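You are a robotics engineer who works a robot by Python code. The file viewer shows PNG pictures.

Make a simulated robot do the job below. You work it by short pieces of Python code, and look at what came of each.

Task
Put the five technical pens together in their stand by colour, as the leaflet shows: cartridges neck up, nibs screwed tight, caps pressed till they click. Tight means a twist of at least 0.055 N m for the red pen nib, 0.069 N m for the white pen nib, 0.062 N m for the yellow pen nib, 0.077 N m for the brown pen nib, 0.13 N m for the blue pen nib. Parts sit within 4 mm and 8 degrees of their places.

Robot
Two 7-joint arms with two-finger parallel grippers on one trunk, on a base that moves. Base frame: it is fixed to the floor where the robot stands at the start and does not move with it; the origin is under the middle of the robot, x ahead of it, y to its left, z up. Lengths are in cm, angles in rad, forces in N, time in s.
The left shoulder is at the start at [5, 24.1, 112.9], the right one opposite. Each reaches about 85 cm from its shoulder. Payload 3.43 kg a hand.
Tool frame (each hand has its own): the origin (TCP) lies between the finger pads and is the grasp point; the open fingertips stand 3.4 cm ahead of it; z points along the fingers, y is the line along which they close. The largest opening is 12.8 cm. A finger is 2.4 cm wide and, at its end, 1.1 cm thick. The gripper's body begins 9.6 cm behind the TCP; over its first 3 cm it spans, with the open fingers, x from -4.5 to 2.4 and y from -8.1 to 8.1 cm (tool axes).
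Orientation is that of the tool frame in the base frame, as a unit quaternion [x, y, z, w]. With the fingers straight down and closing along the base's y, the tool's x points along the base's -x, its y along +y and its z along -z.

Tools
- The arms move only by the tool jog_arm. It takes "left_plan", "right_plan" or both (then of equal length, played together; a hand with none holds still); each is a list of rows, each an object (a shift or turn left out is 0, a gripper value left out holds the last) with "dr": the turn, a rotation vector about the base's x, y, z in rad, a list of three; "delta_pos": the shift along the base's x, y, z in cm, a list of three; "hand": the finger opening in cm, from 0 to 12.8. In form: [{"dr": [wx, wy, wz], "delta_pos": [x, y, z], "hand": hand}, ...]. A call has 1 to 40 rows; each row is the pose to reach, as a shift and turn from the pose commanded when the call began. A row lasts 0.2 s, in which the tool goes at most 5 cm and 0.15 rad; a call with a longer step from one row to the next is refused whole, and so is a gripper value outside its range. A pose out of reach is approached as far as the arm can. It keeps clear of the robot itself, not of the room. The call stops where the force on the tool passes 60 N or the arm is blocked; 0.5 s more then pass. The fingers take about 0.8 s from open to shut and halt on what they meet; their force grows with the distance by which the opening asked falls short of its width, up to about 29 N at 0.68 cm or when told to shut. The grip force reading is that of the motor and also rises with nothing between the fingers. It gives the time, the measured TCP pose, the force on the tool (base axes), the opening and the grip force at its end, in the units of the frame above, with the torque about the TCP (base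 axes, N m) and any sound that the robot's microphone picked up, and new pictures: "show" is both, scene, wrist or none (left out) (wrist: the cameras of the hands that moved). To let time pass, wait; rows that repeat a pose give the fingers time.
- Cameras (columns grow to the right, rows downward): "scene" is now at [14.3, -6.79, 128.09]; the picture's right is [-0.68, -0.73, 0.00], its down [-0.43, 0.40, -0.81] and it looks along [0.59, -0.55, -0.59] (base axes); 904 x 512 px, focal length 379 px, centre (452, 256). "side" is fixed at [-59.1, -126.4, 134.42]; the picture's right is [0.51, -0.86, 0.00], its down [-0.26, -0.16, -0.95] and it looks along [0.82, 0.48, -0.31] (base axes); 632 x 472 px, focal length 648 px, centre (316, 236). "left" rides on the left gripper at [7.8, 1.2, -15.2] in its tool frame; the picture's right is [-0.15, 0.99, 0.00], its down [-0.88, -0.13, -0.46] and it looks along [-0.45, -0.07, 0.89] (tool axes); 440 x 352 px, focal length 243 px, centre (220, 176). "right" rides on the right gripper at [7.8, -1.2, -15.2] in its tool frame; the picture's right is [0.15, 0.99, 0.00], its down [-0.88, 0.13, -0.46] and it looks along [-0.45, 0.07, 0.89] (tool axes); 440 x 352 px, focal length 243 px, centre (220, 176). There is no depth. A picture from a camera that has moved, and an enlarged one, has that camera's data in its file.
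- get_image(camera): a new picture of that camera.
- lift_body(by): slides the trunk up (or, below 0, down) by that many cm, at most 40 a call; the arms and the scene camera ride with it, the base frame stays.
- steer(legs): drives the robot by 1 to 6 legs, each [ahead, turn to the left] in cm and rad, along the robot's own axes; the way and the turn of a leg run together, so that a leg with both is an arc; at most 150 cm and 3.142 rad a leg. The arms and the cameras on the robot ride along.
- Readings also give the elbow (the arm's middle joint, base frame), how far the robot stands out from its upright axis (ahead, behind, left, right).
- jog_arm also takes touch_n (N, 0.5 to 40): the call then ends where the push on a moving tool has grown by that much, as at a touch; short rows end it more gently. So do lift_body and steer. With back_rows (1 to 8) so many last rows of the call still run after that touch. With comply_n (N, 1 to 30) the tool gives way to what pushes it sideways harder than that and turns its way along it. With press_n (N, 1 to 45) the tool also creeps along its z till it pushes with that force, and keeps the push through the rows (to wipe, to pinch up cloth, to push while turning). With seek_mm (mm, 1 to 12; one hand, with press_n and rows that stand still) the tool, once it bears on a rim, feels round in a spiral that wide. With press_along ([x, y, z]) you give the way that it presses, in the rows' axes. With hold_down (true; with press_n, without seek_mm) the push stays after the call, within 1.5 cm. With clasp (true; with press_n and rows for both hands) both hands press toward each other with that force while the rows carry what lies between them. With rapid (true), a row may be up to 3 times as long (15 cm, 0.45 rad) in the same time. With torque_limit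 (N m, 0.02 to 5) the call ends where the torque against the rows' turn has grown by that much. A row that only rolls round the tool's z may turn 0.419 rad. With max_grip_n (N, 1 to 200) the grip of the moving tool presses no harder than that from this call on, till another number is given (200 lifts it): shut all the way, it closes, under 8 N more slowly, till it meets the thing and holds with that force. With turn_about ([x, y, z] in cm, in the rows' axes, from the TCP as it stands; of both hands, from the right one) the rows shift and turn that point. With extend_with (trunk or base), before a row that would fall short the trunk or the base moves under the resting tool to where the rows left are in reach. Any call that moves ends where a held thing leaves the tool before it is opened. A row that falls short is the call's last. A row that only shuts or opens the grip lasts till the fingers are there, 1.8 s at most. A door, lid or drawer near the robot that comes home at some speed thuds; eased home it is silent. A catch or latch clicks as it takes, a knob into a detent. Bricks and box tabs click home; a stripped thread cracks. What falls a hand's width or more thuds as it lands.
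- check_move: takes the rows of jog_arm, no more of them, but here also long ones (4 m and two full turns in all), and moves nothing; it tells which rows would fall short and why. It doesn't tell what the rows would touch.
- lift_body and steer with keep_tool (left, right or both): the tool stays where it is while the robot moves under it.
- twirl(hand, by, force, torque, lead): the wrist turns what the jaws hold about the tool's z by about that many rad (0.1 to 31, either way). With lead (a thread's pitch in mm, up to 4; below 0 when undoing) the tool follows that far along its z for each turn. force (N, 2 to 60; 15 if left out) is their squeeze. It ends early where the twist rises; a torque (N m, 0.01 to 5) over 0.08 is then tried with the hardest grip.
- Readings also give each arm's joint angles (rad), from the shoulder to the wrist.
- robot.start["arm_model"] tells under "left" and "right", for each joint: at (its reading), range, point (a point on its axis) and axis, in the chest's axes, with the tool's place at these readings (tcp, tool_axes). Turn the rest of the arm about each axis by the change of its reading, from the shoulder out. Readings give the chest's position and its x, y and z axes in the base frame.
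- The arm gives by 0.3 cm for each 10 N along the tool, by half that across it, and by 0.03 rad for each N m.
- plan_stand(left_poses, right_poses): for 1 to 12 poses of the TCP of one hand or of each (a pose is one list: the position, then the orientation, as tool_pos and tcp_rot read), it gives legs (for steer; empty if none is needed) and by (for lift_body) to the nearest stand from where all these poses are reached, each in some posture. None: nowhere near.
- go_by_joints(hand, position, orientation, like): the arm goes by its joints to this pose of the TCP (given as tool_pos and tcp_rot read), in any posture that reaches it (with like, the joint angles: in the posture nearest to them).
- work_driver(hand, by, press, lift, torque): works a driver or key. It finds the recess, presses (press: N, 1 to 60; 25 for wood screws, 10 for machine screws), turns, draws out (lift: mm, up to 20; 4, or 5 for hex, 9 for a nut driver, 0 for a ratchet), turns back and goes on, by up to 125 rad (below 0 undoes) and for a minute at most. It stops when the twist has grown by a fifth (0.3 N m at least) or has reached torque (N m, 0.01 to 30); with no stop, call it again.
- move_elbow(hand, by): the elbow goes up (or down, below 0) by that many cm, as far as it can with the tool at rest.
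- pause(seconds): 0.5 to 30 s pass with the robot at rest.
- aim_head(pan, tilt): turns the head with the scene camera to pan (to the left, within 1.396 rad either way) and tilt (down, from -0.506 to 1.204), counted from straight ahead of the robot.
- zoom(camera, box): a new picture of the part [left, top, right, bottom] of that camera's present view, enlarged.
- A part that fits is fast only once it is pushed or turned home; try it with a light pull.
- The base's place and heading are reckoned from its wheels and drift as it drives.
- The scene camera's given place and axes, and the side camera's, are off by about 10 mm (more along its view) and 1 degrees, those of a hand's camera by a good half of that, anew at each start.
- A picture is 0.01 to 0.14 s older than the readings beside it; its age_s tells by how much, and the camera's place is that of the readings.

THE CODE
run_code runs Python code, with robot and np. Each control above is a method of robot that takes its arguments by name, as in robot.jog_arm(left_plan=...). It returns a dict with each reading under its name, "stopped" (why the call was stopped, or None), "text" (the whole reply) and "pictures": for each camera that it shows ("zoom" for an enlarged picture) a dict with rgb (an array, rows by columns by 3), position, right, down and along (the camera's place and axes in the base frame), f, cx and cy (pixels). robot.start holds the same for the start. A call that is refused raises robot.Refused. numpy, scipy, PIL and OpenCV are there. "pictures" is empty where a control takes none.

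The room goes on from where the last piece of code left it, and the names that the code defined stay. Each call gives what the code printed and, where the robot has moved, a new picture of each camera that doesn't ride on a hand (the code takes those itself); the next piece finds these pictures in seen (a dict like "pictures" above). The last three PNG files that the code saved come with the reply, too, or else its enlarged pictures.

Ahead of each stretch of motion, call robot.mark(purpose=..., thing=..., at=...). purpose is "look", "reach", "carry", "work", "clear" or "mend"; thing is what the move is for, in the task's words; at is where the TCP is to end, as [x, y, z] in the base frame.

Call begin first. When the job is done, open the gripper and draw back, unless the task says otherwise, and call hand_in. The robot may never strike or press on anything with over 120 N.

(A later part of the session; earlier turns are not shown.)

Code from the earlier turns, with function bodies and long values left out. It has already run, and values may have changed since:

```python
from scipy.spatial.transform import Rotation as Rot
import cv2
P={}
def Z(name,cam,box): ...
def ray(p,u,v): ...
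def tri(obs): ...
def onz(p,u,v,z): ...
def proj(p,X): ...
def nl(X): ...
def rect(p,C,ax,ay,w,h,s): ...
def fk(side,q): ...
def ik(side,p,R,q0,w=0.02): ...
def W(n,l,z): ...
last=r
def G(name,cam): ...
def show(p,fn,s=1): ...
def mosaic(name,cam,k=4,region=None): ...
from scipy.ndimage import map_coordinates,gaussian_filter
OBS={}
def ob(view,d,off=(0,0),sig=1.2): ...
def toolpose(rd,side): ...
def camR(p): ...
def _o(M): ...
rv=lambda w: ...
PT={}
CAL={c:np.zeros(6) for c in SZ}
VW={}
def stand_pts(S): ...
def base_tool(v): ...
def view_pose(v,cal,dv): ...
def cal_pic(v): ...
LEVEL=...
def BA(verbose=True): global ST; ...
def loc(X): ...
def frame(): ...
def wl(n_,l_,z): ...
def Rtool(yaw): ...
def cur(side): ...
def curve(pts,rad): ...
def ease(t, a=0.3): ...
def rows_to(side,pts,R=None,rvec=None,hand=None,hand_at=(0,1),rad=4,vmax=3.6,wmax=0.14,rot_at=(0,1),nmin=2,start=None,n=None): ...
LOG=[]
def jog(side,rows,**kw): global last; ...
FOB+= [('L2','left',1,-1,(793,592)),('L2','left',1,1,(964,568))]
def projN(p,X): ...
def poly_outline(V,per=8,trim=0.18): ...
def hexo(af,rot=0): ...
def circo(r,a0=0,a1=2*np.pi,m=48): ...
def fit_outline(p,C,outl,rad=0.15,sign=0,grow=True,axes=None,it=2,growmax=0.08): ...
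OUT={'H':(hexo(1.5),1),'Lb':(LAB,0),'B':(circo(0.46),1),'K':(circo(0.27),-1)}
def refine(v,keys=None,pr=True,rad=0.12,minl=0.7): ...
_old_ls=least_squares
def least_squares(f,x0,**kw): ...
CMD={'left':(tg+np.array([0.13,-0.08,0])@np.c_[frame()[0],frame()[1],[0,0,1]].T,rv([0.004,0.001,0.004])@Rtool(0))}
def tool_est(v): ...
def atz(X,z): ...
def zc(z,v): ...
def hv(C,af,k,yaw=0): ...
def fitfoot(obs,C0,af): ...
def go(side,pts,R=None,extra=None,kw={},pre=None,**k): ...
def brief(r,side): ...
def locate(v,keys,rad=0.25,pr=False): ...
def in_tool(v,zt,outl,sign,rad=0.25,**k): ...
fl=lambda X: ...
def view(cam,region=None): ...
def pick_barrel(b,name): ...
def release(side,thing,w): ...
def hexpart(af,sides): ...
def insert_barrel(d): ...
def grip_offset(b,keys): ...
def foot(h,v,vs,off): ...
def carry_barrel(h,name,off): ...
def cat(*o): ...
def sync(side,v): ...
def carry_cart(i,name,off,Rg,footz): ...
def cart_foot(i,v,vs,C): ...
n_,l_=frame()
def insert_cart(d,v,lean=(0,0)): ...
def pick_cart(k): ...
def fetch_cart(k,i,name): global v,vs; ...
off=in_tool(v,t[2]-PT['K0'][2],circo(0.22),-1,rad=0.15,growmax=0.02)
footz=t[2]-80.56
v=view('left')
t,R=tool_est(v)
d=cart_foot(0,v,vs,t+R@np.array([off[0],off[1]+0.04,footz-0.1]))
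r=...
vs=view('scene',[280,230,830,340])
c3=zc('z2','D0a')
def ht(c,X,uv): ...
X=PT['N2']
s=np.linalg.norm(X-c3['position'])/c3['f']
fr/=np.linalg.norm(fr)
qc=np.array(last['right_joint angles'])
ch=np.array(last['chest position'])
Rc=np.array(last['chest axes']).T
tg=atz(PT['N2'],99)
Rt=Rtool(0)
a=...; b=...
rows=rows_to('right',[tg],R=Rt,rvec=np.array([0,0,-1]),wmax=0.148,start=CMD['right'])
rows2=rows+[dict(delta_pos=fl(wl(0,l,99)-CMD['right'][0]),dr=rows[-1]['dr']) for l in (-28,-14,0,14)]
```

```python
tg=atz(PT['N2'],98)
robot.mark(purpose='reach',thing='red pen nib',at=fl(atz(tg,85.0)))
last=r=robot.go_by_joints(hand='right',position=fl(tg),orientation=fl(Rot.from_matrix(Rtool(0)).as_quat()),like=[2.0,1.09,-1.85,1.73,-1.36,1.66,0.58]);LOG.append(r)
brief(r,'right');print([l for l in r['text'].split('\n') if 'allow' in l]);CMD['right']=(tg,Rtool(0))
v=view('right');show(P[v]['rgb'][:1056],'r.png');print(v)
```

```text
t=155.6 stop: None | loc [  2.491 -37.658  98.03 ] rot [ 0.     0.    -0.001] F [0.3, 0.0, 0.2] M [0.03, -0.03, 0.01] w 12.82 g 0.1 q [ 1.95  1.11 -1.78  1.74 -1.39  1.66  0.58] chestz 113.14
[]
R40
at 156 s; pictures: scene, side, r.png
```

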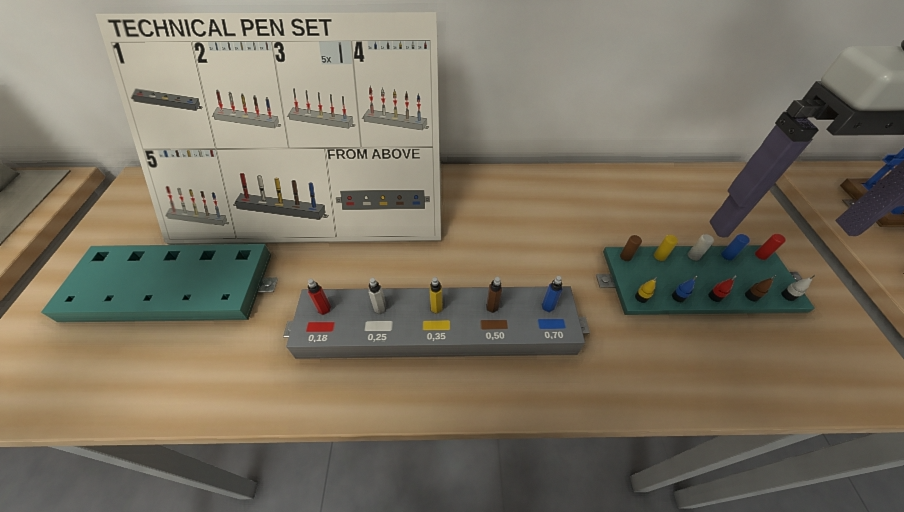

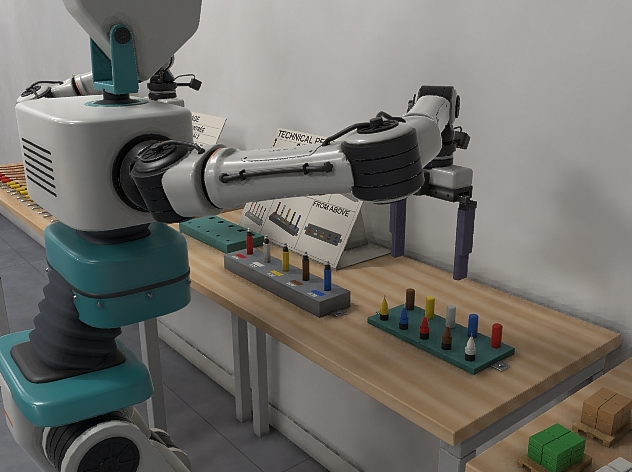

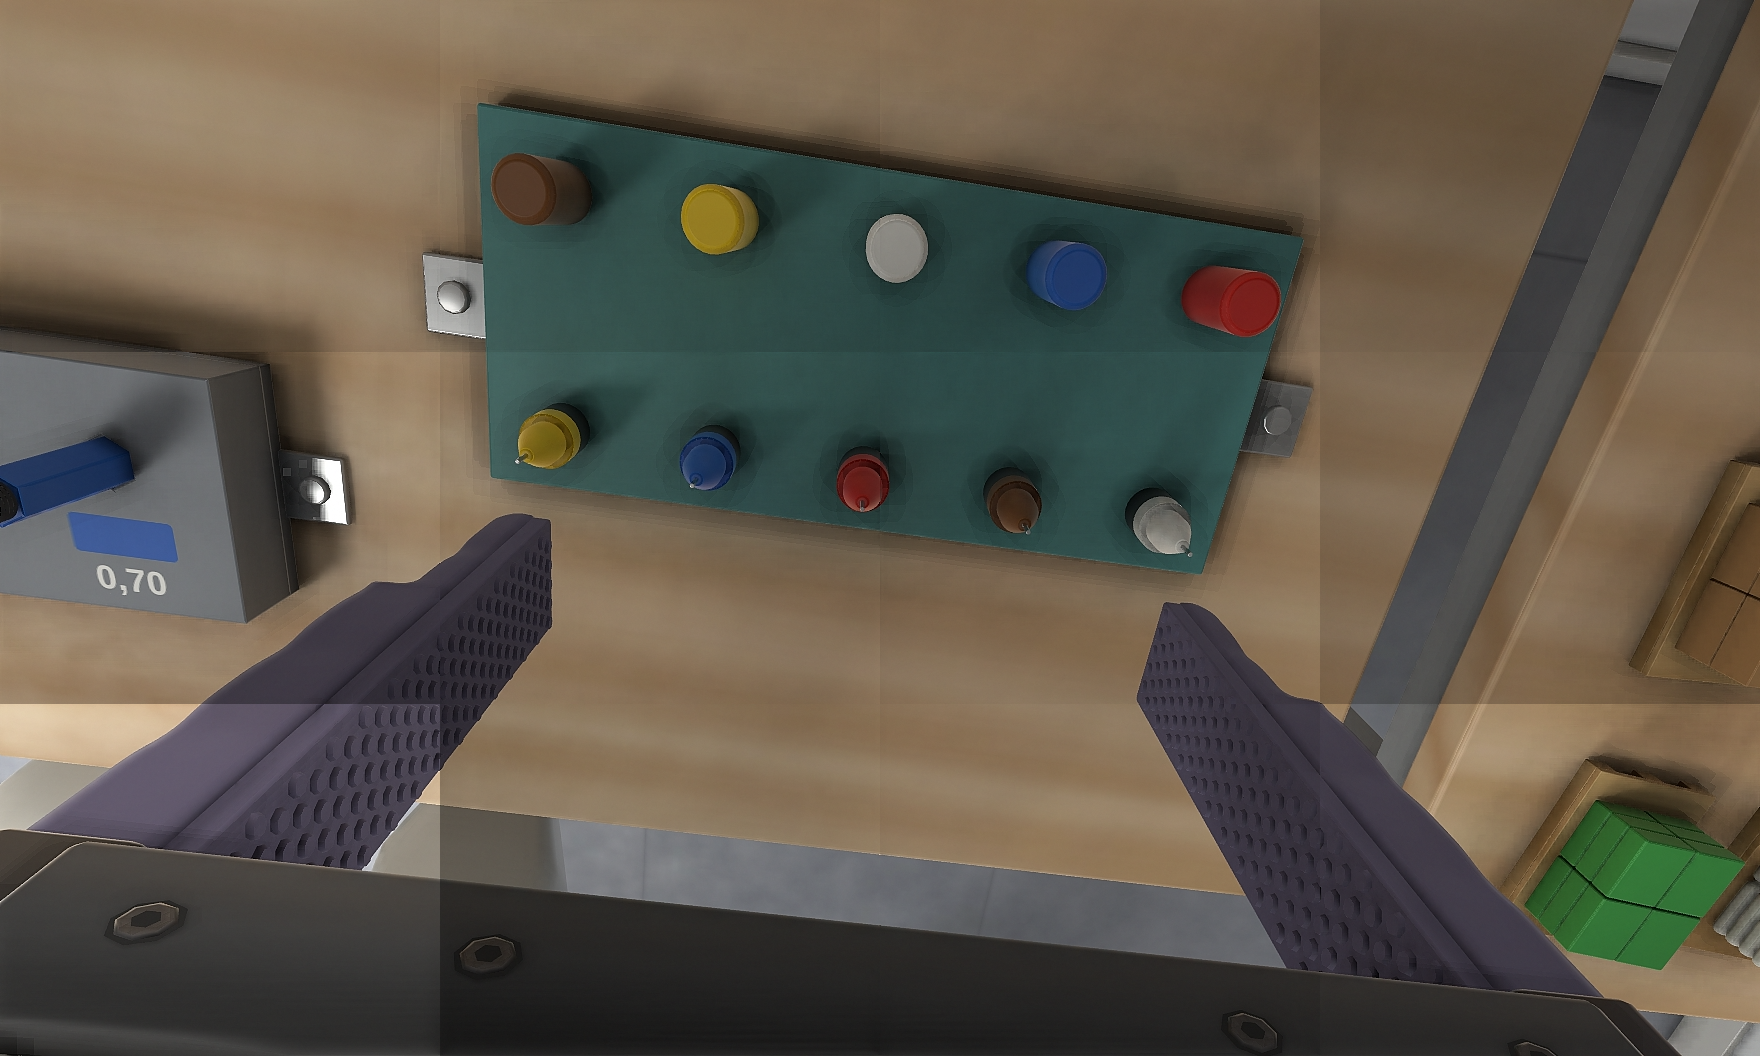

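```python
man=dict(N0=(517.5,461),N1=(691.5,486),N2=(861.5,510),N3=(1027.5,531),N4=(1190,554),C0=(522,189),C1=(713,219),C2=(897,248),C3=(1076,276),C4=(1251,304),t2FL=(479,104),t2FR=(1302,239),t2NL=(491,476),t2NR=(1201,572),sFR=(207,380),sNR=(246,622),Lb4=(123,537.5))
c=cal_pic('R40');print(np.array([proj(c,PT[k])-man[k] for k in man]).mean(0))
ob('R40',man)
for k in [k for k in OBS if k[0] in 'LS' and int(k[1:])>22]:OBS.pop(k)
rep=BA(False);refine('R40',['Lb4'])
OUT['C']=(circo(0.865),0)
for k in range(5):
    f=fit_outline(cal_pic('R40'),PT['C%d'%k]-[0,0,0.12],circo(0.865),rad=0.1);print(k,loc(f['X']),f['g'],f['rms'],f['inl'])
rep=BA()
for k in ['N0','N1','N2','N3','N4','C0','C2','C4']:print(k,loc(PT[k]))
t,R=tool_est('R40');print(loc(t),loc(CMD['right'][0]))
```

```text
[-7.838 -1.555]
R40 Lb4 [123.405 537.352] d [ 0.405 -0.148] g 0.018 rms 0.15 inl 1.00 
0 [  9.502 -27.545  84.919] -0.017294908139180585 0.1400982222863529 1.0
1 [  9.493 -32.553  84.917] -0.012957828016385318 0.1960656245394384 0.9583333333333334
2 [  9.489 -37.565  84.921] -0.013148916479025358 0.21438734178481794 1.0
3 [  9.48  -42.582  84.918] -0.010580646246612684 0.19463257416306023 0.9166666666666666
4 [  9.473 -47.581  84.919] -0.015453774991099777 0.2881613265390298 0.8333333333333334
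left [ 0.351 -0.318 -0.506] [-3.832  9.264  3.687] sd [0.043 0.021 0.083] [1.219 0.518 0.503]
right [-0.166  0.452 -0.931] [8.764 5.894 9.129] sd [0.057 0.032 0.086] [1.678 0.971 0.846]
scene [ 0.155 -0.322  1.818] [ -1.474  -9.68  -16.39 ] sd [0.038 0.11  0.067] [1.857 0.722 0.562]
side [-0.261  0.413  0.249] [-4.934 -2.899  9.52 ] sd [0.26  0.327 0.225] [2.267 1.757 2.563]
stand [ 49.982 -53.656  83.389  -0.357   7.004   2.445] sd [0.02  0.018 0.087 0.001 0.003 0.003] F [1.171 0.113 3.406]
L1 26 rms 0.93 worst t1NR [0.446 3.781] [0.004 0.031 0.068] [-0.337 -0.223 -0.331]
R1 19 rms 0.61 worst t2FL [-1.903 -0.541] [ 0.009  0.014 -0.   ] [ 0.465 -0.092 -0.298]
S1 40 rms 0.46 worst sNL [ 0.721 -1.327] [-0.003 -0.007  0.002] [ 0.315  0.023 -0.189]
D0a 22 rms 0.67 worst sFR [-1.05  -1.684] [-0.  0. -0.] [-0. -0. -0.]
D0b 13 rms 0.98 worst t2NR [ 1.117 -1.849] [ 0.  0. -0.] [-0. -0.  0.]
L2 16 rms 0.53 worst sNL [-0.589  1.922] [-0.017  0.049  0.009] [-0.498  0.663  0.205]
L3 10 rms 0.44 worst sFL [0.998 1.202] [-0.024 -0.025 -0.021] [-0.098 -0.013 -0.254]
L4 12 rms 0.61 worst sFL [-2.181 -0.258] [0.015 0.042 0.001] [ 0.397 -0.118 -0.29 ]
S4 9 rms 0.14 worst Lb4 [-0.331 -0.007] [-0.001  0.002  0.002] [-0.057  0.009  0.036]
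L5 8 rms 0.32 worst sFL [-0.655 -0.242] [-0.031  0.003 -0.012] [ 0.262 -0.21   0.725]
L11 3 rms 0.21 worst B2 [ 0.073 -0.318] [ 0.058 -0.018 -0.015] [0.055 0.046 0.366]
L12 6 rms 0.15 worst Lb0 [ 0.263 -0.151] [ 0.045 -0.025 -0.092] [-0.209 -0.328 -0.147]
S13 8 rms 0.14 worst Lb4 [-0.333 -0.002] [-0.002  0.     0.002] [-0.114  0.024  0.014]
L14 3 rms 0.10 worst B2 [-0.069  0.18 ] [-0.018  0.025  0.026] [ 0.177 -0.063  0.183]
L15 6 rms 0.16 worst H3 [ 0.324 -0.162] [ 0.001 -0.064  0.03 ] [-0.212 -0.052 -0.059]
S16 7 rms 0.15 worst Lb4 [-0.338  0.004] [ 0.     0.003 -0.001] [-0.035  0.016  0.062]
L17 3 rms 0.34 worst B2 [-0.049  0.534] [ 0.002 -0.009 -0.022] [ 0.04  -0.287  0.202]
L18 5 rms 0.17 worst H4 [ 0.4  -0.04] [-0.011 -0.022  0.017] [-0.321  0.132 -0.474]
S19 6 rms 0.14 worst H4 [ 0.355 -0.101] [0.001 0.001 0.002] [-0.137 -0.042  0.045]
L20 3 rms 0.11 worst K3 [0.234 0.08 ] [-0.008 -0.011  0.009] [-0.027  0.057  0.045]
L21 2 rms 0.25 worst Lb2 [ 0.445 -0.086] [-0.03  -0.045 -0.011] [-0.176  0.126  0.184]
S22 5 rms 0.07 worst Lb4 [-0.126 -0.013] [ 0.005  0.001 -0.007] [ 0.032 -0.026  0.071]
R40 17 rms 0.54 worst N2 [ 0.349 -1.488] [ 0.02   0.068 -0.003] [ 0.566 -0.187  0.28 ]
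FL1 4 rms 2.41 worst ('left', -1, -1) [-0.183 -3.888]  
FR1 4 rms 0.86 worst ('right', -1, 1) [1.005 1.363]  
FL2 2 rms 2.29 worst ('left', 1, -1) [-4.092  1.108]  
N0 [  2.505 -27.519  85.938]
N1 [  2.491 -32.532  85.941]
N2 [  2.492 -37.542  85.94 ]
N3 [  2.494 -42.549  85.928]
N4 [  2.498 -47.547  85.927]
C0 [  9.518 -27.523  85.04 ]
C2 [  9.497 -37.543  85.041]
C4 [  9.479 -47.547  85.04 ]
[  2.517 -37.543  97.986] [  2.522 -37.476  98.   ]
at 156 s; pictures: none, as the robot has not moved
```

```python
sync('right','R40')
tg=atz(PT['N2'],86.6)
r=go('right',[tg],R=Rtool(0),hand=3.6,vmax=1.2)
v=view('right');show(P[v]['rgb'][:1056],'r.png');print(v)
```

```text
t=158.8 stop: None | loc [  2.386 -37.467  86.64 ] rot [0.    0.    0.001] F [-0.2, 0.2, -0.7] M [0.0, 0.01, 0.0] w 3.59 g 0.0 q [ 1.72  1.12 -1.85  1.77 -1.54  1.41  0.6 ] chestz 113.13
    meas-cmd [-0.106  0.076  0.04 ] [0.    0.    0.001] rows 14
R41
at 159 s; pictures: scene, side, r.png
```

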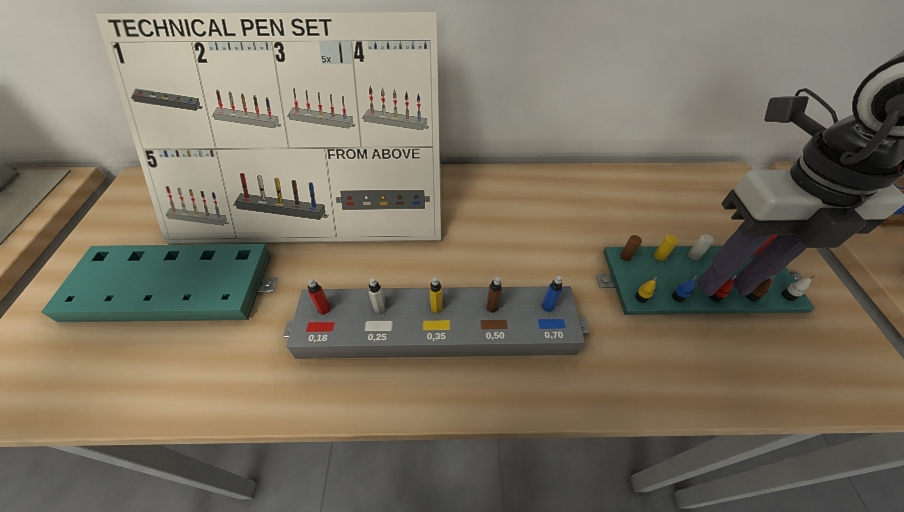

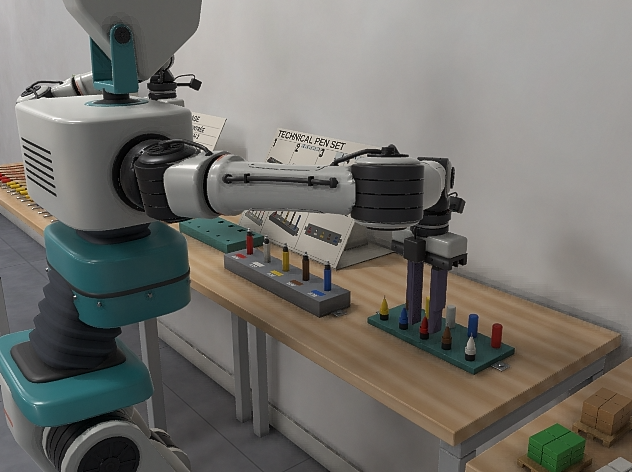

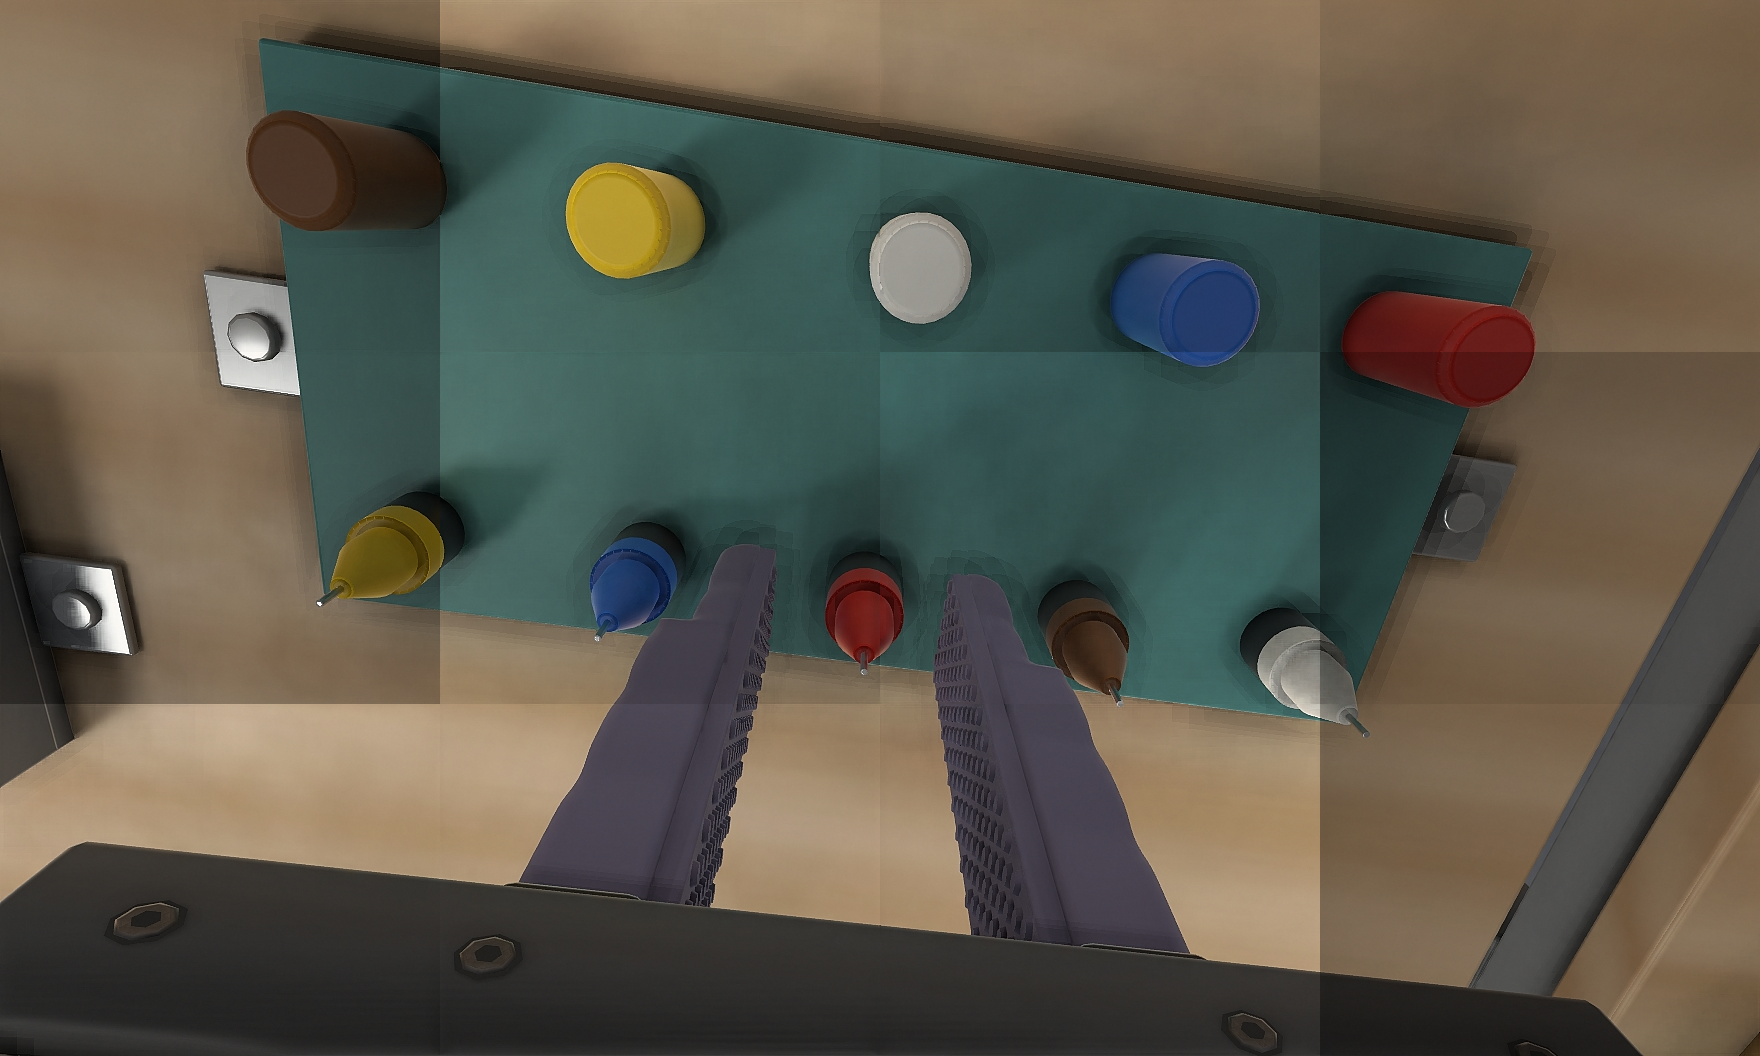

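```python
man=dict(N0=(319,603),N1=(598,637.5),N2=(864,672),N3=(1120,703.5),N4=(1366,734),t2FL=(260,39),t2FR=(1532,249))
c=cal_pic('R41');print(np.array([proj(c,PT[k])-man[k] for k in man]))
ob('R41',man)
FOB+=[('R41','right',1,-1,(775,549)),('R41','right',1,1,(950,574))]
for k in range(5):PT['Q%d'%k]=PT['C%d'%k]-[0,0,0.14]
def capfit(v,keys,rad=0.15,pr=False):
    c=cal_pic(v)
    for k in keys:
        u=proj(c,PT[k]);h,w=c['rgb'].shape[:2]
        if not(70<u[0]<w-70 and 70<u[1]<h-70):continue
        dd=loc(PT[k])-loc(c['position']);a0=np.arctan2(dd[1],dd[0]);half=1.55 if np.hypot(dd[0],dd[1])>0.08*abs(dd[2]) else np.pi
        f=fit_outline(c,PT[k],circo(0.852,a0-half,a0+half,40),rad=rad,grow=False,growmax=0)
        if pr:print(v,k,f['uv']-u,'rms %.2f inl %.2f'%(f['rms'],f['inl']))
        if f['inl']>0.8:OBS.setdefault(v,{})[k]=(*f['uv'],0.6)
LEVEL.append(['Q%d'%k for k in range(5)])
for vv in ['R1','R40','R41','S1']:capfit(vv,['Q%d'%k for k in range(5)],pr=True)
rep=BA(False)
for vv in ['R1','R40','R41','FR41']:print(vv,{k:np.round(e,1).tolist() for k,e in rep[vv].items()})
print(CAL['right'],VW['R41'])
for k in ['N0','N1','N2','N3','N4','Q0','Q2','Q4']:print(k,loc(PT[k]))
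t,R=tool_est('R41');print(loc(t),loc(CMD['right'][0]),R.T@(atz(PT['N2'],82.4)-t))
```

```text
[[ 0.924 -6.52 ]
 [-0.791 -4.977]
 [-0.434 -5.705]
 [-0.53  -5.055]
 [-0.629 -4.479]
 [ 2.416 -5.408]
 [-0.293 -0.942]]
R1 Q0 [0.454 1.407] rms 0.36 inl 1.00
R1 Q1 [0.559 1.481] rms 0.50 inl 1.00
R1 Q2 [0.103 1.817] rms 0.21 inl 1.00
R1 Q3 [-0.336  1.492] rms 0.34 inl 0.90
R1 Q4 [-0.651  1.296] rms 0.34 inl 0.93
R40 Q0 [0.714 0.713] rms 0.14 inl 1.00
R40 Q1 [-0.015  0.324] rms 0.11 inl 1.00
R40 Q2 [0.736 0.385] rms 0.23 inl 1.00
R40 Q3 [1.525 0.652] rms 0.21 inl 1.00
R40 Q4 [1.213 0.47 ] rms 0.18 inl 1.00
R41 Q0 [-1.484  7.071] rms 0.30 inl 1.00
R41 Q1 [-1.668  5.882] rms 0.13 inl 1.00
R41 Q2 [0.43  5.533] rms 0.21 inl 0.82
R41 Q3 [2.011 5.183] rms 0.16 inl 1.00
R41 Q4 [0.864 4.072] rms 0.51 inl 0.95
S1 Q0 [ 0.6   -1.794] rms 0.55 inl 0.75
S1 Q1 [ 0.889 -1.806] rms 0.51 inl 0.75
S1 Q2 [ 1.002 -2.283] rms 0.62 inl 0.85
S1 Q3 [ 0.54  -3.251] rms 0.49 inl 0.65
S1 Q4 [ 0.568 -3.724] rms 0.49 inl 0.62
R1 {'H3': [-0.3, 0.0], 'H2': [0.0, -0.1], 'Lb3': [0.0, 0.1], 'Lb2': [0.2, 0.1], 'sNR': [0.4, -0.0], 'N0': [0.4, 0.0], 'N1': [-0.2, 0.2], 'N2': [0.3, 0.4], 'N3': [0.5, 0.5], 'N4': [0.6, -0.4], 'C4': [-0.6, 1.8], 'C3': [0.6, 0.6], 'C2': [0.6, 0.3], 'C1': [-0.0, 0.8], 'C0': [0.7, 0.4], 't2NL': [1.1, -0.3], 't2FL': [-1.5, -0.3], 't2NR': [0.0, -1.1], 't2FR': [-0.1, -0.4], 'Q0': [-0.5, -0.3], 'Q1': [-0.3, -0.1], 'Q2': [-0.2, -0.3], 'Q3': [-0.1, -0.1], 'Q4': [0.6, 0.1]}
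R40 {'N0': [-0.5, 0.3], 'N1': [0.7, -0.6], 'N2': [0.7, -0.8], 'N3': [0.7, 0.6], 'N4': [-0.1, -0.3], 'C0': [-0.0, 0.1], 'C1': [-0.7, 0.6], 'C2': [-0.5, 0.7], 'C3': [-0.1, 1.1], 'C4': [-0.3, 0.9], 't2FL': [-0.7, -0.2], 't2FR': [0.7, -0.9], 't2NL': [0.7, 0.1], 't2NR': [0.7, 0.3], 'sFR': [0.4, 0.1], 'sNR': [0.1, 1.1], 'Lb4': [-0.1, -0.1], 'Q0': [-0.3, 0.1], 'Q1': [-0.1, 0.0], 'Q2': [-0.0, -0.1], 'Q3': [-0.0, -0.1], 'Q4': [-0.4, -0.2]}
R41 {'N0': [0.3, -0.5], 'N1': [-0.5, 0.0], 'N2': [-0.3, -0.5], 'N3': [-0.4, -0.5], 'N4': [-0.4, -0.4], 't2FL': [0.5, -0.0], 't2FR': [-0.5, 0.8], 'Q0': [0.0, -0.1], 'Q1': [-0.0, -0.0], 'Q2': [-0.2, -0.2], 'Q3': [-0.0, 0.1], 'Q4': [0.4, 0.3]}
FR41 {('right', 1, -1): [0.1, 1.4], ('right', 1, 1): [4.4, 0.3]}
[-0.169  0.447 -0.932  0.009  0.006  0.01 ] [ 0.051  0.002 -0.015 -0.     0.    -0.001]
N0 [  2.491 -27.509  85.971]
N1 [  2.487 -32.532  85.968]
N2 [  2.477 -37.538  85.971]
N3 [  2.483 -42.544  85.959]
N4 [  2.489 -47.541  85.959]
Q0 [  9.498 -27.549  85.018]
Q2 [  9.493 -37.541  85.022]
Q4 [  9.48  -47.521  85.005]
[  2.529 -37.395  86.566] [  2.513 -37.539  86.6  ] [-0.05   0.143  4.166]
at 159 s; pictures: none, as the robot has not moved
```

```python
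sync('right','R41')
tg=atz(PT['N2'],85.1)
r=go('right',[tg],R=Rtool(0),vmax=0.6,extra=[dict(hand=0.0)],kw=dict(max_grip_n=18))
v=view('right');print(v)
def locate2(v,labs=(),caps=(),pr=False):
    VW.pop(v,None);OBS.pop(v,None)
    if labs:refine(v,list(labs),pr=pr,rad=0.25,minl=0.85)
    if caps:capfit(v,list(caps),rad=0.25,pr=pr)
    o=OBS.pop(v,{});p=P[v];ks=list(o)
    if not ks: print('no features');return None
    def f(dv):
        t,R=view_pose(v,CAL[p['cam']],dv);X=(np.array([PT[k] for k in ks])-t)@R;O=np.array([o[k] for k in ks])
        e=(X[:,:2]/X[:,2:]*p['f']+[p['cx'],p['cy']]-O[:,:2])/O[:,2:]
        return np.r_[e.ravel(),dv/np.r_[[.06]*3,[.001]*3]]
    s=_old_ls(f,np.zeros(6),loss='soft_l1',f_scale=2);VW[v]=s.x;P[v]['obs']=o
    print('  locate',v,ks,'rms %.2f'%np.sqrt((s.fun[:-6]**2).mean()),'dv',s.x[:3],s.x[3:]*1000)
    return s.x
QS=['Q%d'%k for k in range(5)]
locate2(v,caps=QS);t,R=tool_est(v);print(loc(t),loc(CMD['right'][0]),R.T@(atz(PT['N2'],82.4)-t))
o1=in_tool(v,t[2]-81.1,circo(0.85,-1.2,1.2,30),0,rad=0.12,grow=False,growmax=0)
o2=in_tool(v,t[2]-82.33,circo(0.85,-1.2,1.2,30),0,rad=0.12,grow=False,growmax=0)
a=Z('z1','right',[190,125,245,185]);show(a,'a.png',1.5)
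```

```text
t=161.0 stop: None | loc [  2.59  -37.641  85.3  ] rot [0.    0.002 0.002] F [-0.2, -0.1, -0.2] M [0.0, 0.01, -0.02] w 1.64 g 14.2 q [ 1.69  1.12 -1.86  1.76 -1.55  1.38  0.6 ] chestz 113.13
    meas-cmd [ 0.113 -0.103  0.2  ] [0.    0.002 0.002] rows 5
R42
  locate R42 ['Q0', 'Q1', 'Q2', 'Q3'] rms 0.22 dv [-0.028  0.088 -0.072] [-0.086  0.162 -0.308]
[  2.534 -37.611  85.126] [  2.477 -37.538  85.1  ] [-0.054 -0.073  2.726]
  in tool [-0.088 -0.011  4.026] g 0.000 rms 0.27 inl 0.80
  in tool [-0.081 -0.011  2.796] g 0.000 rms 0.15 inl 0.97
at 161 s; pictures: scene, side, a.png
```

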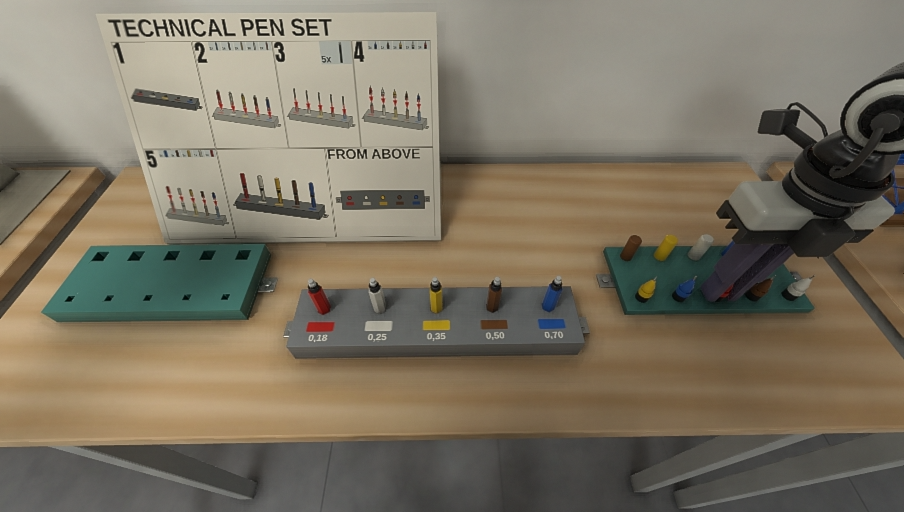

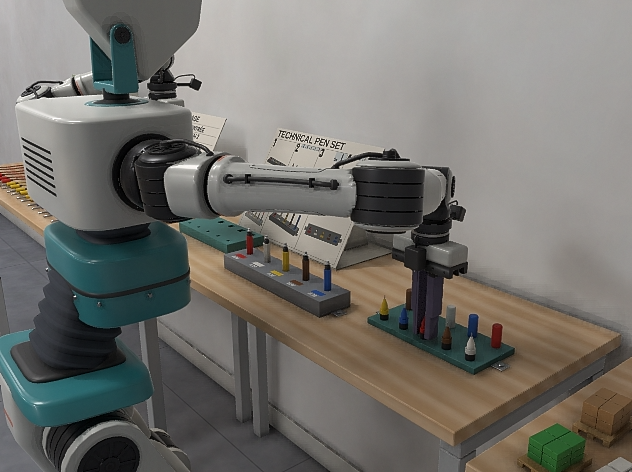

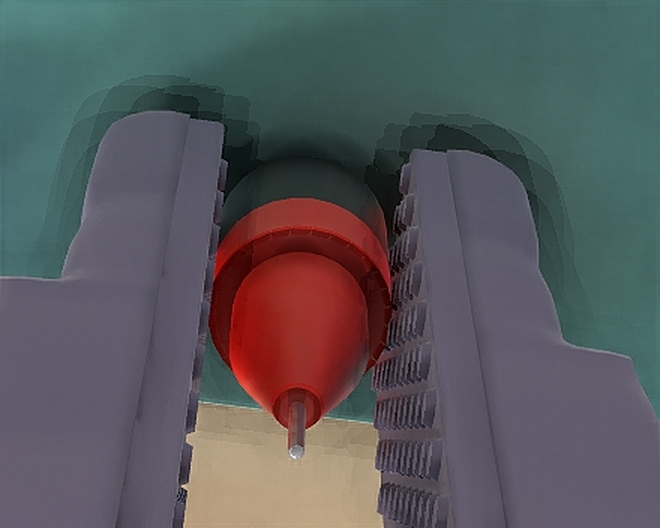

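```python
sync('right',v)
tg=atz(PT['T0']+0.04*n_,94.2)
robot.mark(purpose='carry',thing='red pen nib',at=fl(atz(tg,92.2)))
r=go('right',[atz(CMD['right'][0],96.3),atz(tg,96.3),tg],R=Rtool(0),rad=[(5,5),(4,1.8)])
print([l for l in r['text'].split('\n') if 'allow' in l])
v=view('right');vs=view('scene',[280,240,590,340]);print(v,vs)
a=Z('z1','right',[195,115,240,165]);b=Z('z2','scene',[280,255,350,295]);c=Z('z3','side',[228,210,272,243])
```

```text
t=165.9 stop: None | loc [ 0.058 14.109 94.2  ] rot [ 0.  0. -0.] F [0.8, 0.6, -0.1] M [0.04, 0.0, -0.01] w 1.64 g 17.2 q [ 1.76 -0.3  -1.65  1.1  -1.34  1.53  1.35] chestz 113.09
    meas-cmd [-0.027  0.077  0.   ] [ 0.  0. -0.] rows 22
["right joints allow a turn about the tool's z of: [0.524, -4.363]"]
R43 S44
at 166 s; pictures: scene, side, 551_zoom.png, 552_zoom.png, 553_zoom.png
```

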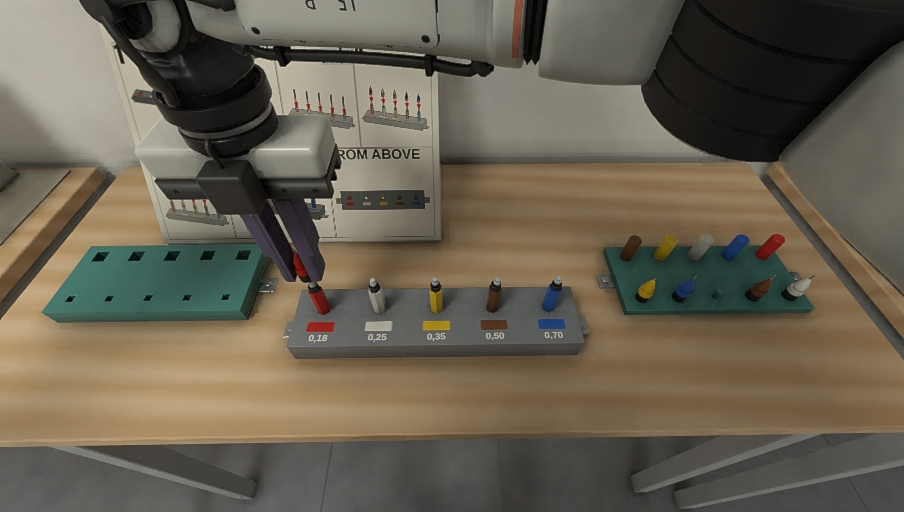

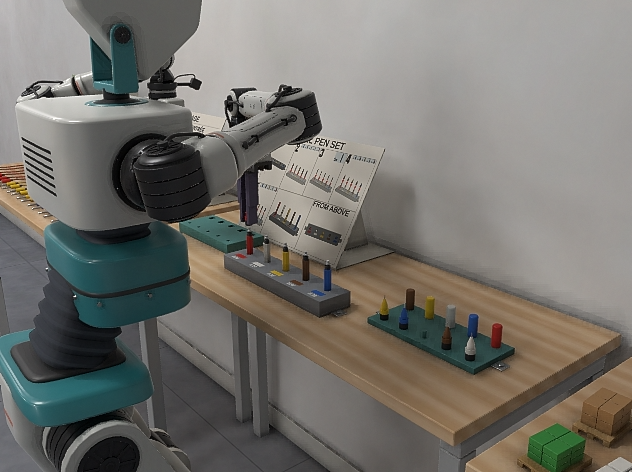

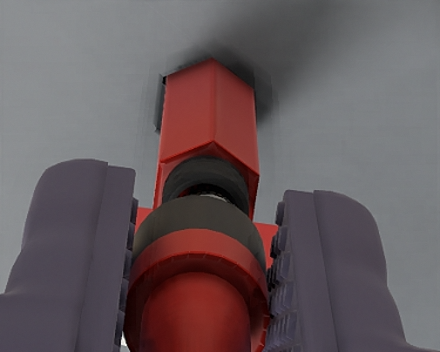

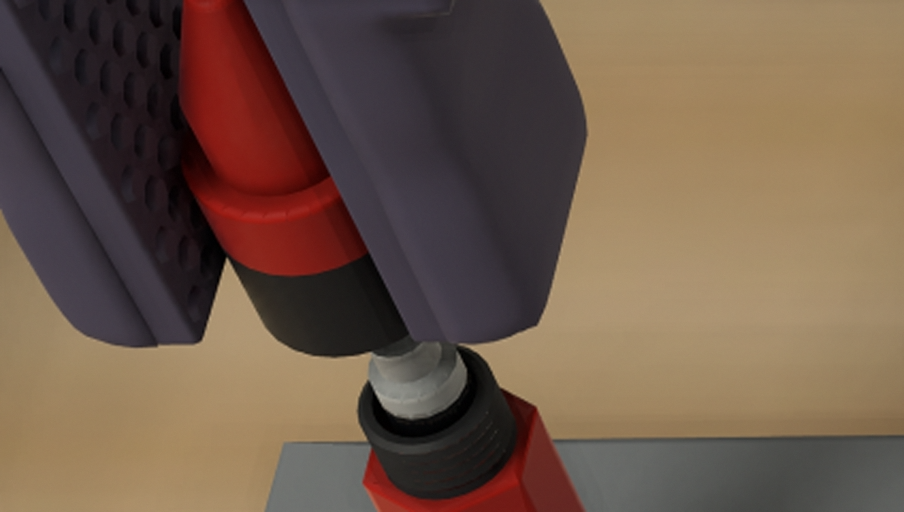

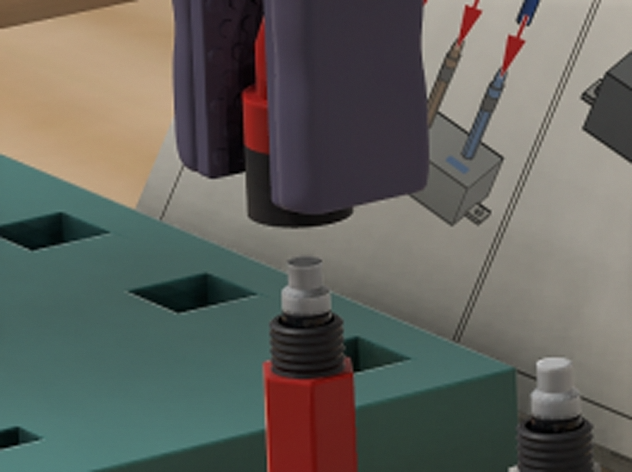

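```python
def az(c,X):d=loc(c['position'])-loc(X);return np.arctan2(d[1],d[0])
def overlay(cs_,items,C,fn='foot.png',h=70,s=4):
    ims=[]
    for cc in cs_:
        u=proj(cc,C).astype(int);im=cv2.resize(cc['rgb'][u[1]-h:u[1]+h,u[0]-h:u[0]+h],None,fx=s,fy=s,interpolation=cv2.INTER_CUBIC)
        im=(255*(im/255.)**0.6).astype(np.uint8)
        for X,rr,col in items:
            pts=[hv(X,-rr,k) for k in range(6)] if rr<0 else [X+rr*(n_*np.cos(a)+l_*np.sin(a)) for a in np.arange(20)*np.pi/10]
            for q in pts:
                w=(proj(cc,q)-(u-h))*s;cv2.circle(im,tuple(int(a) for a in w),2,col,-1)
        ims.append(im)
    show(np.hstack(ims),fn)
def both(c,cs,C,r,half=1.0,rad=0.12,sign=0,toward=True):
    fs=[]
    for cc in (c,cs):
        a0=az(cc,C)+(0 if toward else np.pi)
        fs.append(fit_outline(cc,C,circo(r,a0-half,a0+half,30),sign=sign,rad=rad,grow=False,growmax=0))
    X,e=tri([(c,*fs[0]['uv']),(cs,*fs[1]['uv'])]);return X,e,[round(float(f['inl']),2) for f in fs],[loc(f['X']) for f in fs]
n_,l_=frame()
locate2(v,labs=['Lb%d'%j for j in range(1,5)]);locate2(vs,labs=['Lb%d'%j for j in range(5)])
c,cs=cal_pic(v),cal_pic(vs);t,R=tool_est(v);print('tool',loc(t),loc(CMD['right'][0]))
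C=t+R@np.array([-0.06,-0.01,4.03]);Xn,e,inl,ea=both(c,cs,C,0.84,half=0.8);print('nib base',loc(Xn),e,inl,ea,'pred',loc(C))
Xm,e,inl,ea=both(c,cs,C+[0,0,1.22],0.84,half=0.8);print('nib mid',loc(Xm),e,inl,ea)
Xb,e,inl,ea=both(c,cs,atz(PT['T0'],87.77),0.6,half=1.2);print('thread foot',loc(Xb),e,inl,ea)
Xr,e,inl,ea=both(c,cs,PT['T0'],0.452,half=1.0,sign=1);print('ring',loc(Xr),e,inl,ea)
overlay((c,cs),[(Xn,0.84,(255,0,255)),(Xb,0.6,(0,255,0)),(Xb,-1.39,(0,255,255)),(Xr,0.452,(255,255,0))],Xr)
c3=zc('z3','D0a');print(proj(c3,Xn),proj(c3,Xb),proj(c3,Xr),proj(c3,atz(Xn,88.57)))
```

```text
locate R43 ['Lb1', 'Lb2', 'Lb3'] rms 0.17 dv [0.073 0.007 0.   ] [-0.054 -0.162  0.387]
  locate S44 ['Lb0', 'Lb1', 'Lb2', 'Lb3', 'Lb4'] rms 0.14 dv [ 0.003 -0.002 -0.011] [-0.014  0.027  0.046]
tool [ 0.126 14.052 94.294] [ 0.085 14.032 94.2  ]
nib base [ 0.111 14.099 90.313] [0.02, 0.02] [0.67, 0.67] [array([ 0.084, 14.114, 90.264]), array([ 0.152, 14.103, 90.264])] pred [ 0.063 14.064 90.264]
nib mid [ 0.077 14.068 91.552] [0.0, 0.0] [1.0, 0.73] [array([ 0.051, 14.063, 91.484]), array([ 0.127, 14.102, 91.484])]
thread foot [ 0.036 13.986 87.811] [0.0, 0.0] [1.0, 1.0] [array([ 0.023, 13.984, 87.77 ]), array([ 0.063, 14.004, 87.77 ])]
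ring [ 0.01  14.006 88.549] [0.03, 0.03] [0.9, 0.97] [array([ 0.033, 13.976, 88.57 ]), array([-0.016, 14.03 , 88.57 ])]
[301.785 217.407] [308.174 368.655] [304.23  324.949] [306.275 321.118]
at 166 s; pictures: foot.png
```

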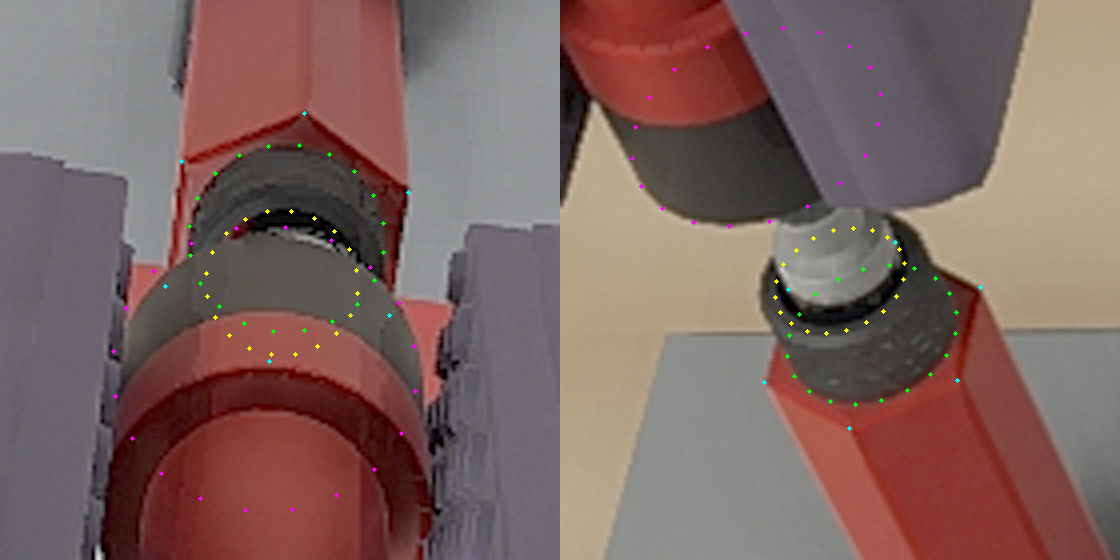

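```python
sync('right',v);c0=CMD['right'][0];tg=c0-0.05*n_-0.07*l_
r=go('right',[atz(tg,93.6),atz(tg,91.5)],R=Rtool(0),rad=0.2,vmax=0.3,kw=dict(touch_n=3))
print([l for l in r['text'].split('\n') if 'allow' in l])
v=view('right');vs=view('scene',[280,240,590,340]);print(v,vs)
a=Z('z1','right',[195,115,240,165]);b=Z('z2','scene',[280,265,350,305]);c=Z('z3','side',[228,215,272,248])
```

```text
t=168.5 stop: stopped in row 11 (right hand): the force on the tool changed by as much as was asked; the commanded pose now lies on the row's line, as far along as the tool got | loc [ 0.001 14.003 92.46 ] rot [0.    0.002 0.002] F [-0.7, 0.3, -0.4] M [-0.01, 0.03, -0.01] w 1.64 g 17.7 q [ 1.74 -0.3  -1.68  1.11 -1.36  1.5   1.36] chestz 113.07
    meas-cmd [-0.075  0.021  0.001] [0.    0.002 0.002] rows 14
["right joints allow a turn about the tool's z of: [1.047, -4.363]"]
R45 S46
at 168 s; pictures: scene, side, 572_zoom.png, 573_zoom.png, 574_zoom.png
```

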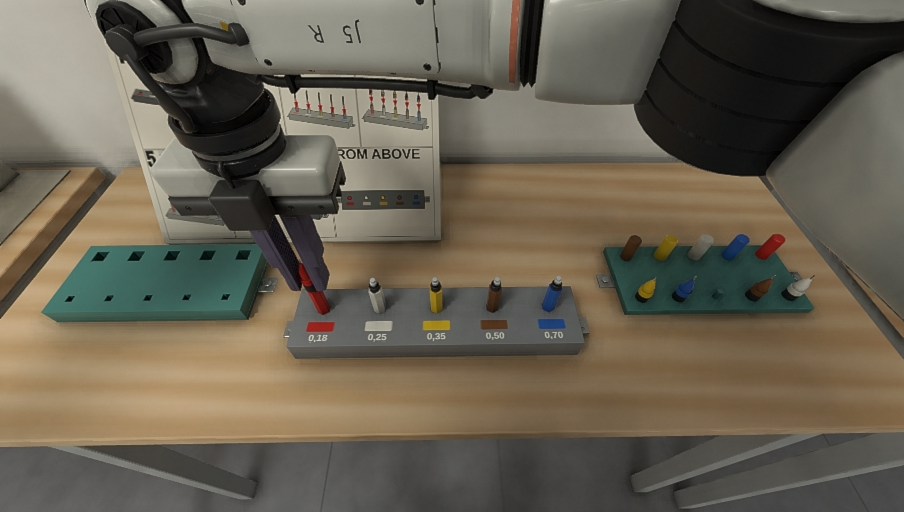

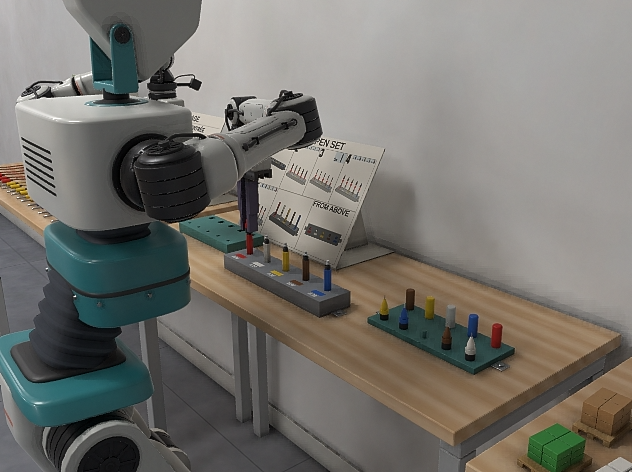

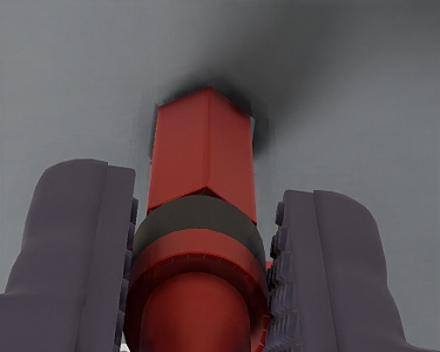

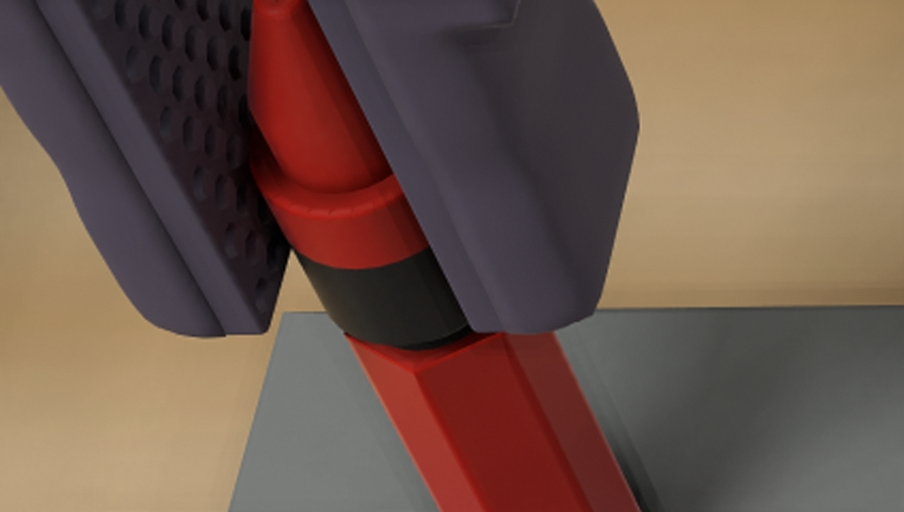

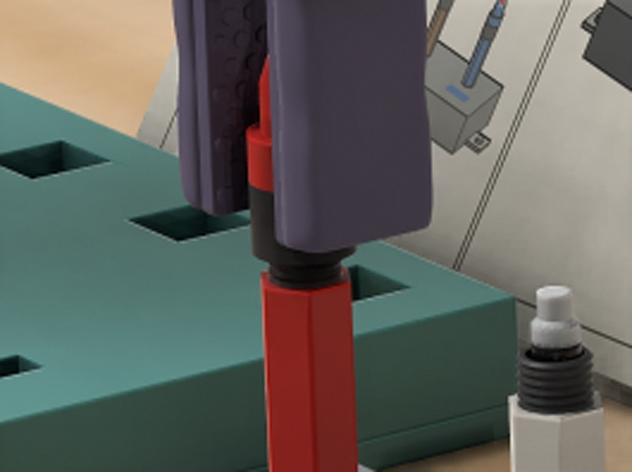

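```python
locate2(v,labs=['Lb%d'%j for j in range(1,5)]);locate2(vs,labs=['Lb%d'%j for j in range(5)])
c,cs=cal_pic(v),cal_pic(vs);t,R=tool_est(v);print('tool',loc(t),loc(CMD['right'][0]))
C=t+R@np.array([-0.06,-0.01,3.98-1.22]);Xm,e,inl,ea=both(c,cs,C,0.84,half=0.8);print('nib mid',loc(Xm),e,inl,ea,'base z',Xm[2]-1.22)
c3=zc('z3','D0a');im=cv2.resize(c3['rgb'][230:440,230:620],None,fx=4,fy=4,interpolation=cv2.INTER_CUBIC);im=(255*(im/255.)**0.5).astype(np.uint8)
for i in (0,1):
    fr=atz(c3['position']-PT['T%d'%i],0);fr/=np.linalg.norm(fr)
    for z in np.arange(87.6,88.81,0.2):
        w=(proj(c3,atz(PT['T%d'%i]+fr*(0.6),z))-[230,230])*4;cv2.circle(im,tuple(int(a) for a in w),2,(0,255,0),-1);cv2.putText(im,'%.1f'%z,(int(w[0])+230,int(w[1])+5),0,0.5,(255,255,0))
show(im,'a.png')
d=Z('z4','side',[316,255,340,273]);show((255*(d['rgb']/255.)**0.5).astype(np.uint8),'b.png')
c4=zc('z4','D0a');fr=atz(c4['position']-PT['T4'],0);fr/=np.linalg.norm(fr);print([proj(c4,atz(PT['T4']+fr*0.6,z)) for z in (88.57,87.77)])
col=d['rgb'][:,290:320].astype(float).mean((1,2));from scipy.signal import find_peaks;print(find_peaks(gaussian_filter(col,2),prominence=2)[0])
```

```text
locate R45 ['Lb1', 'Lb2', 'Lb3'] rms 0.27 dv [ 0.139  0.033 -0.004] [-0.146 -0.149  0.127]
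  locate S46 ['Lb0', 'Lb1', 'Lb2', 'Lb3', 'Lb4'] rms 0.15 dv [ 0.006 -0.001 -0.011] [-0.012  0.006  0.098]
tool [ 0.116 14.059 92.52 ] [ 0.076 13.982 92.459]
nib mid [ 0.05  14.067 89.746] [0.0, 0.0] [1.0, 0.7] [array([ 0.055, 14.07 , 89.76 ]), array([ 0.041, 14.058, 89.76 ])] base z 88.52603456823577
[array([309.337, 276.585]), array([309.579, 337.362])]
[182 224 277 288 300 311 322 343]
at 168 s; pictures: a.png, b.png
```

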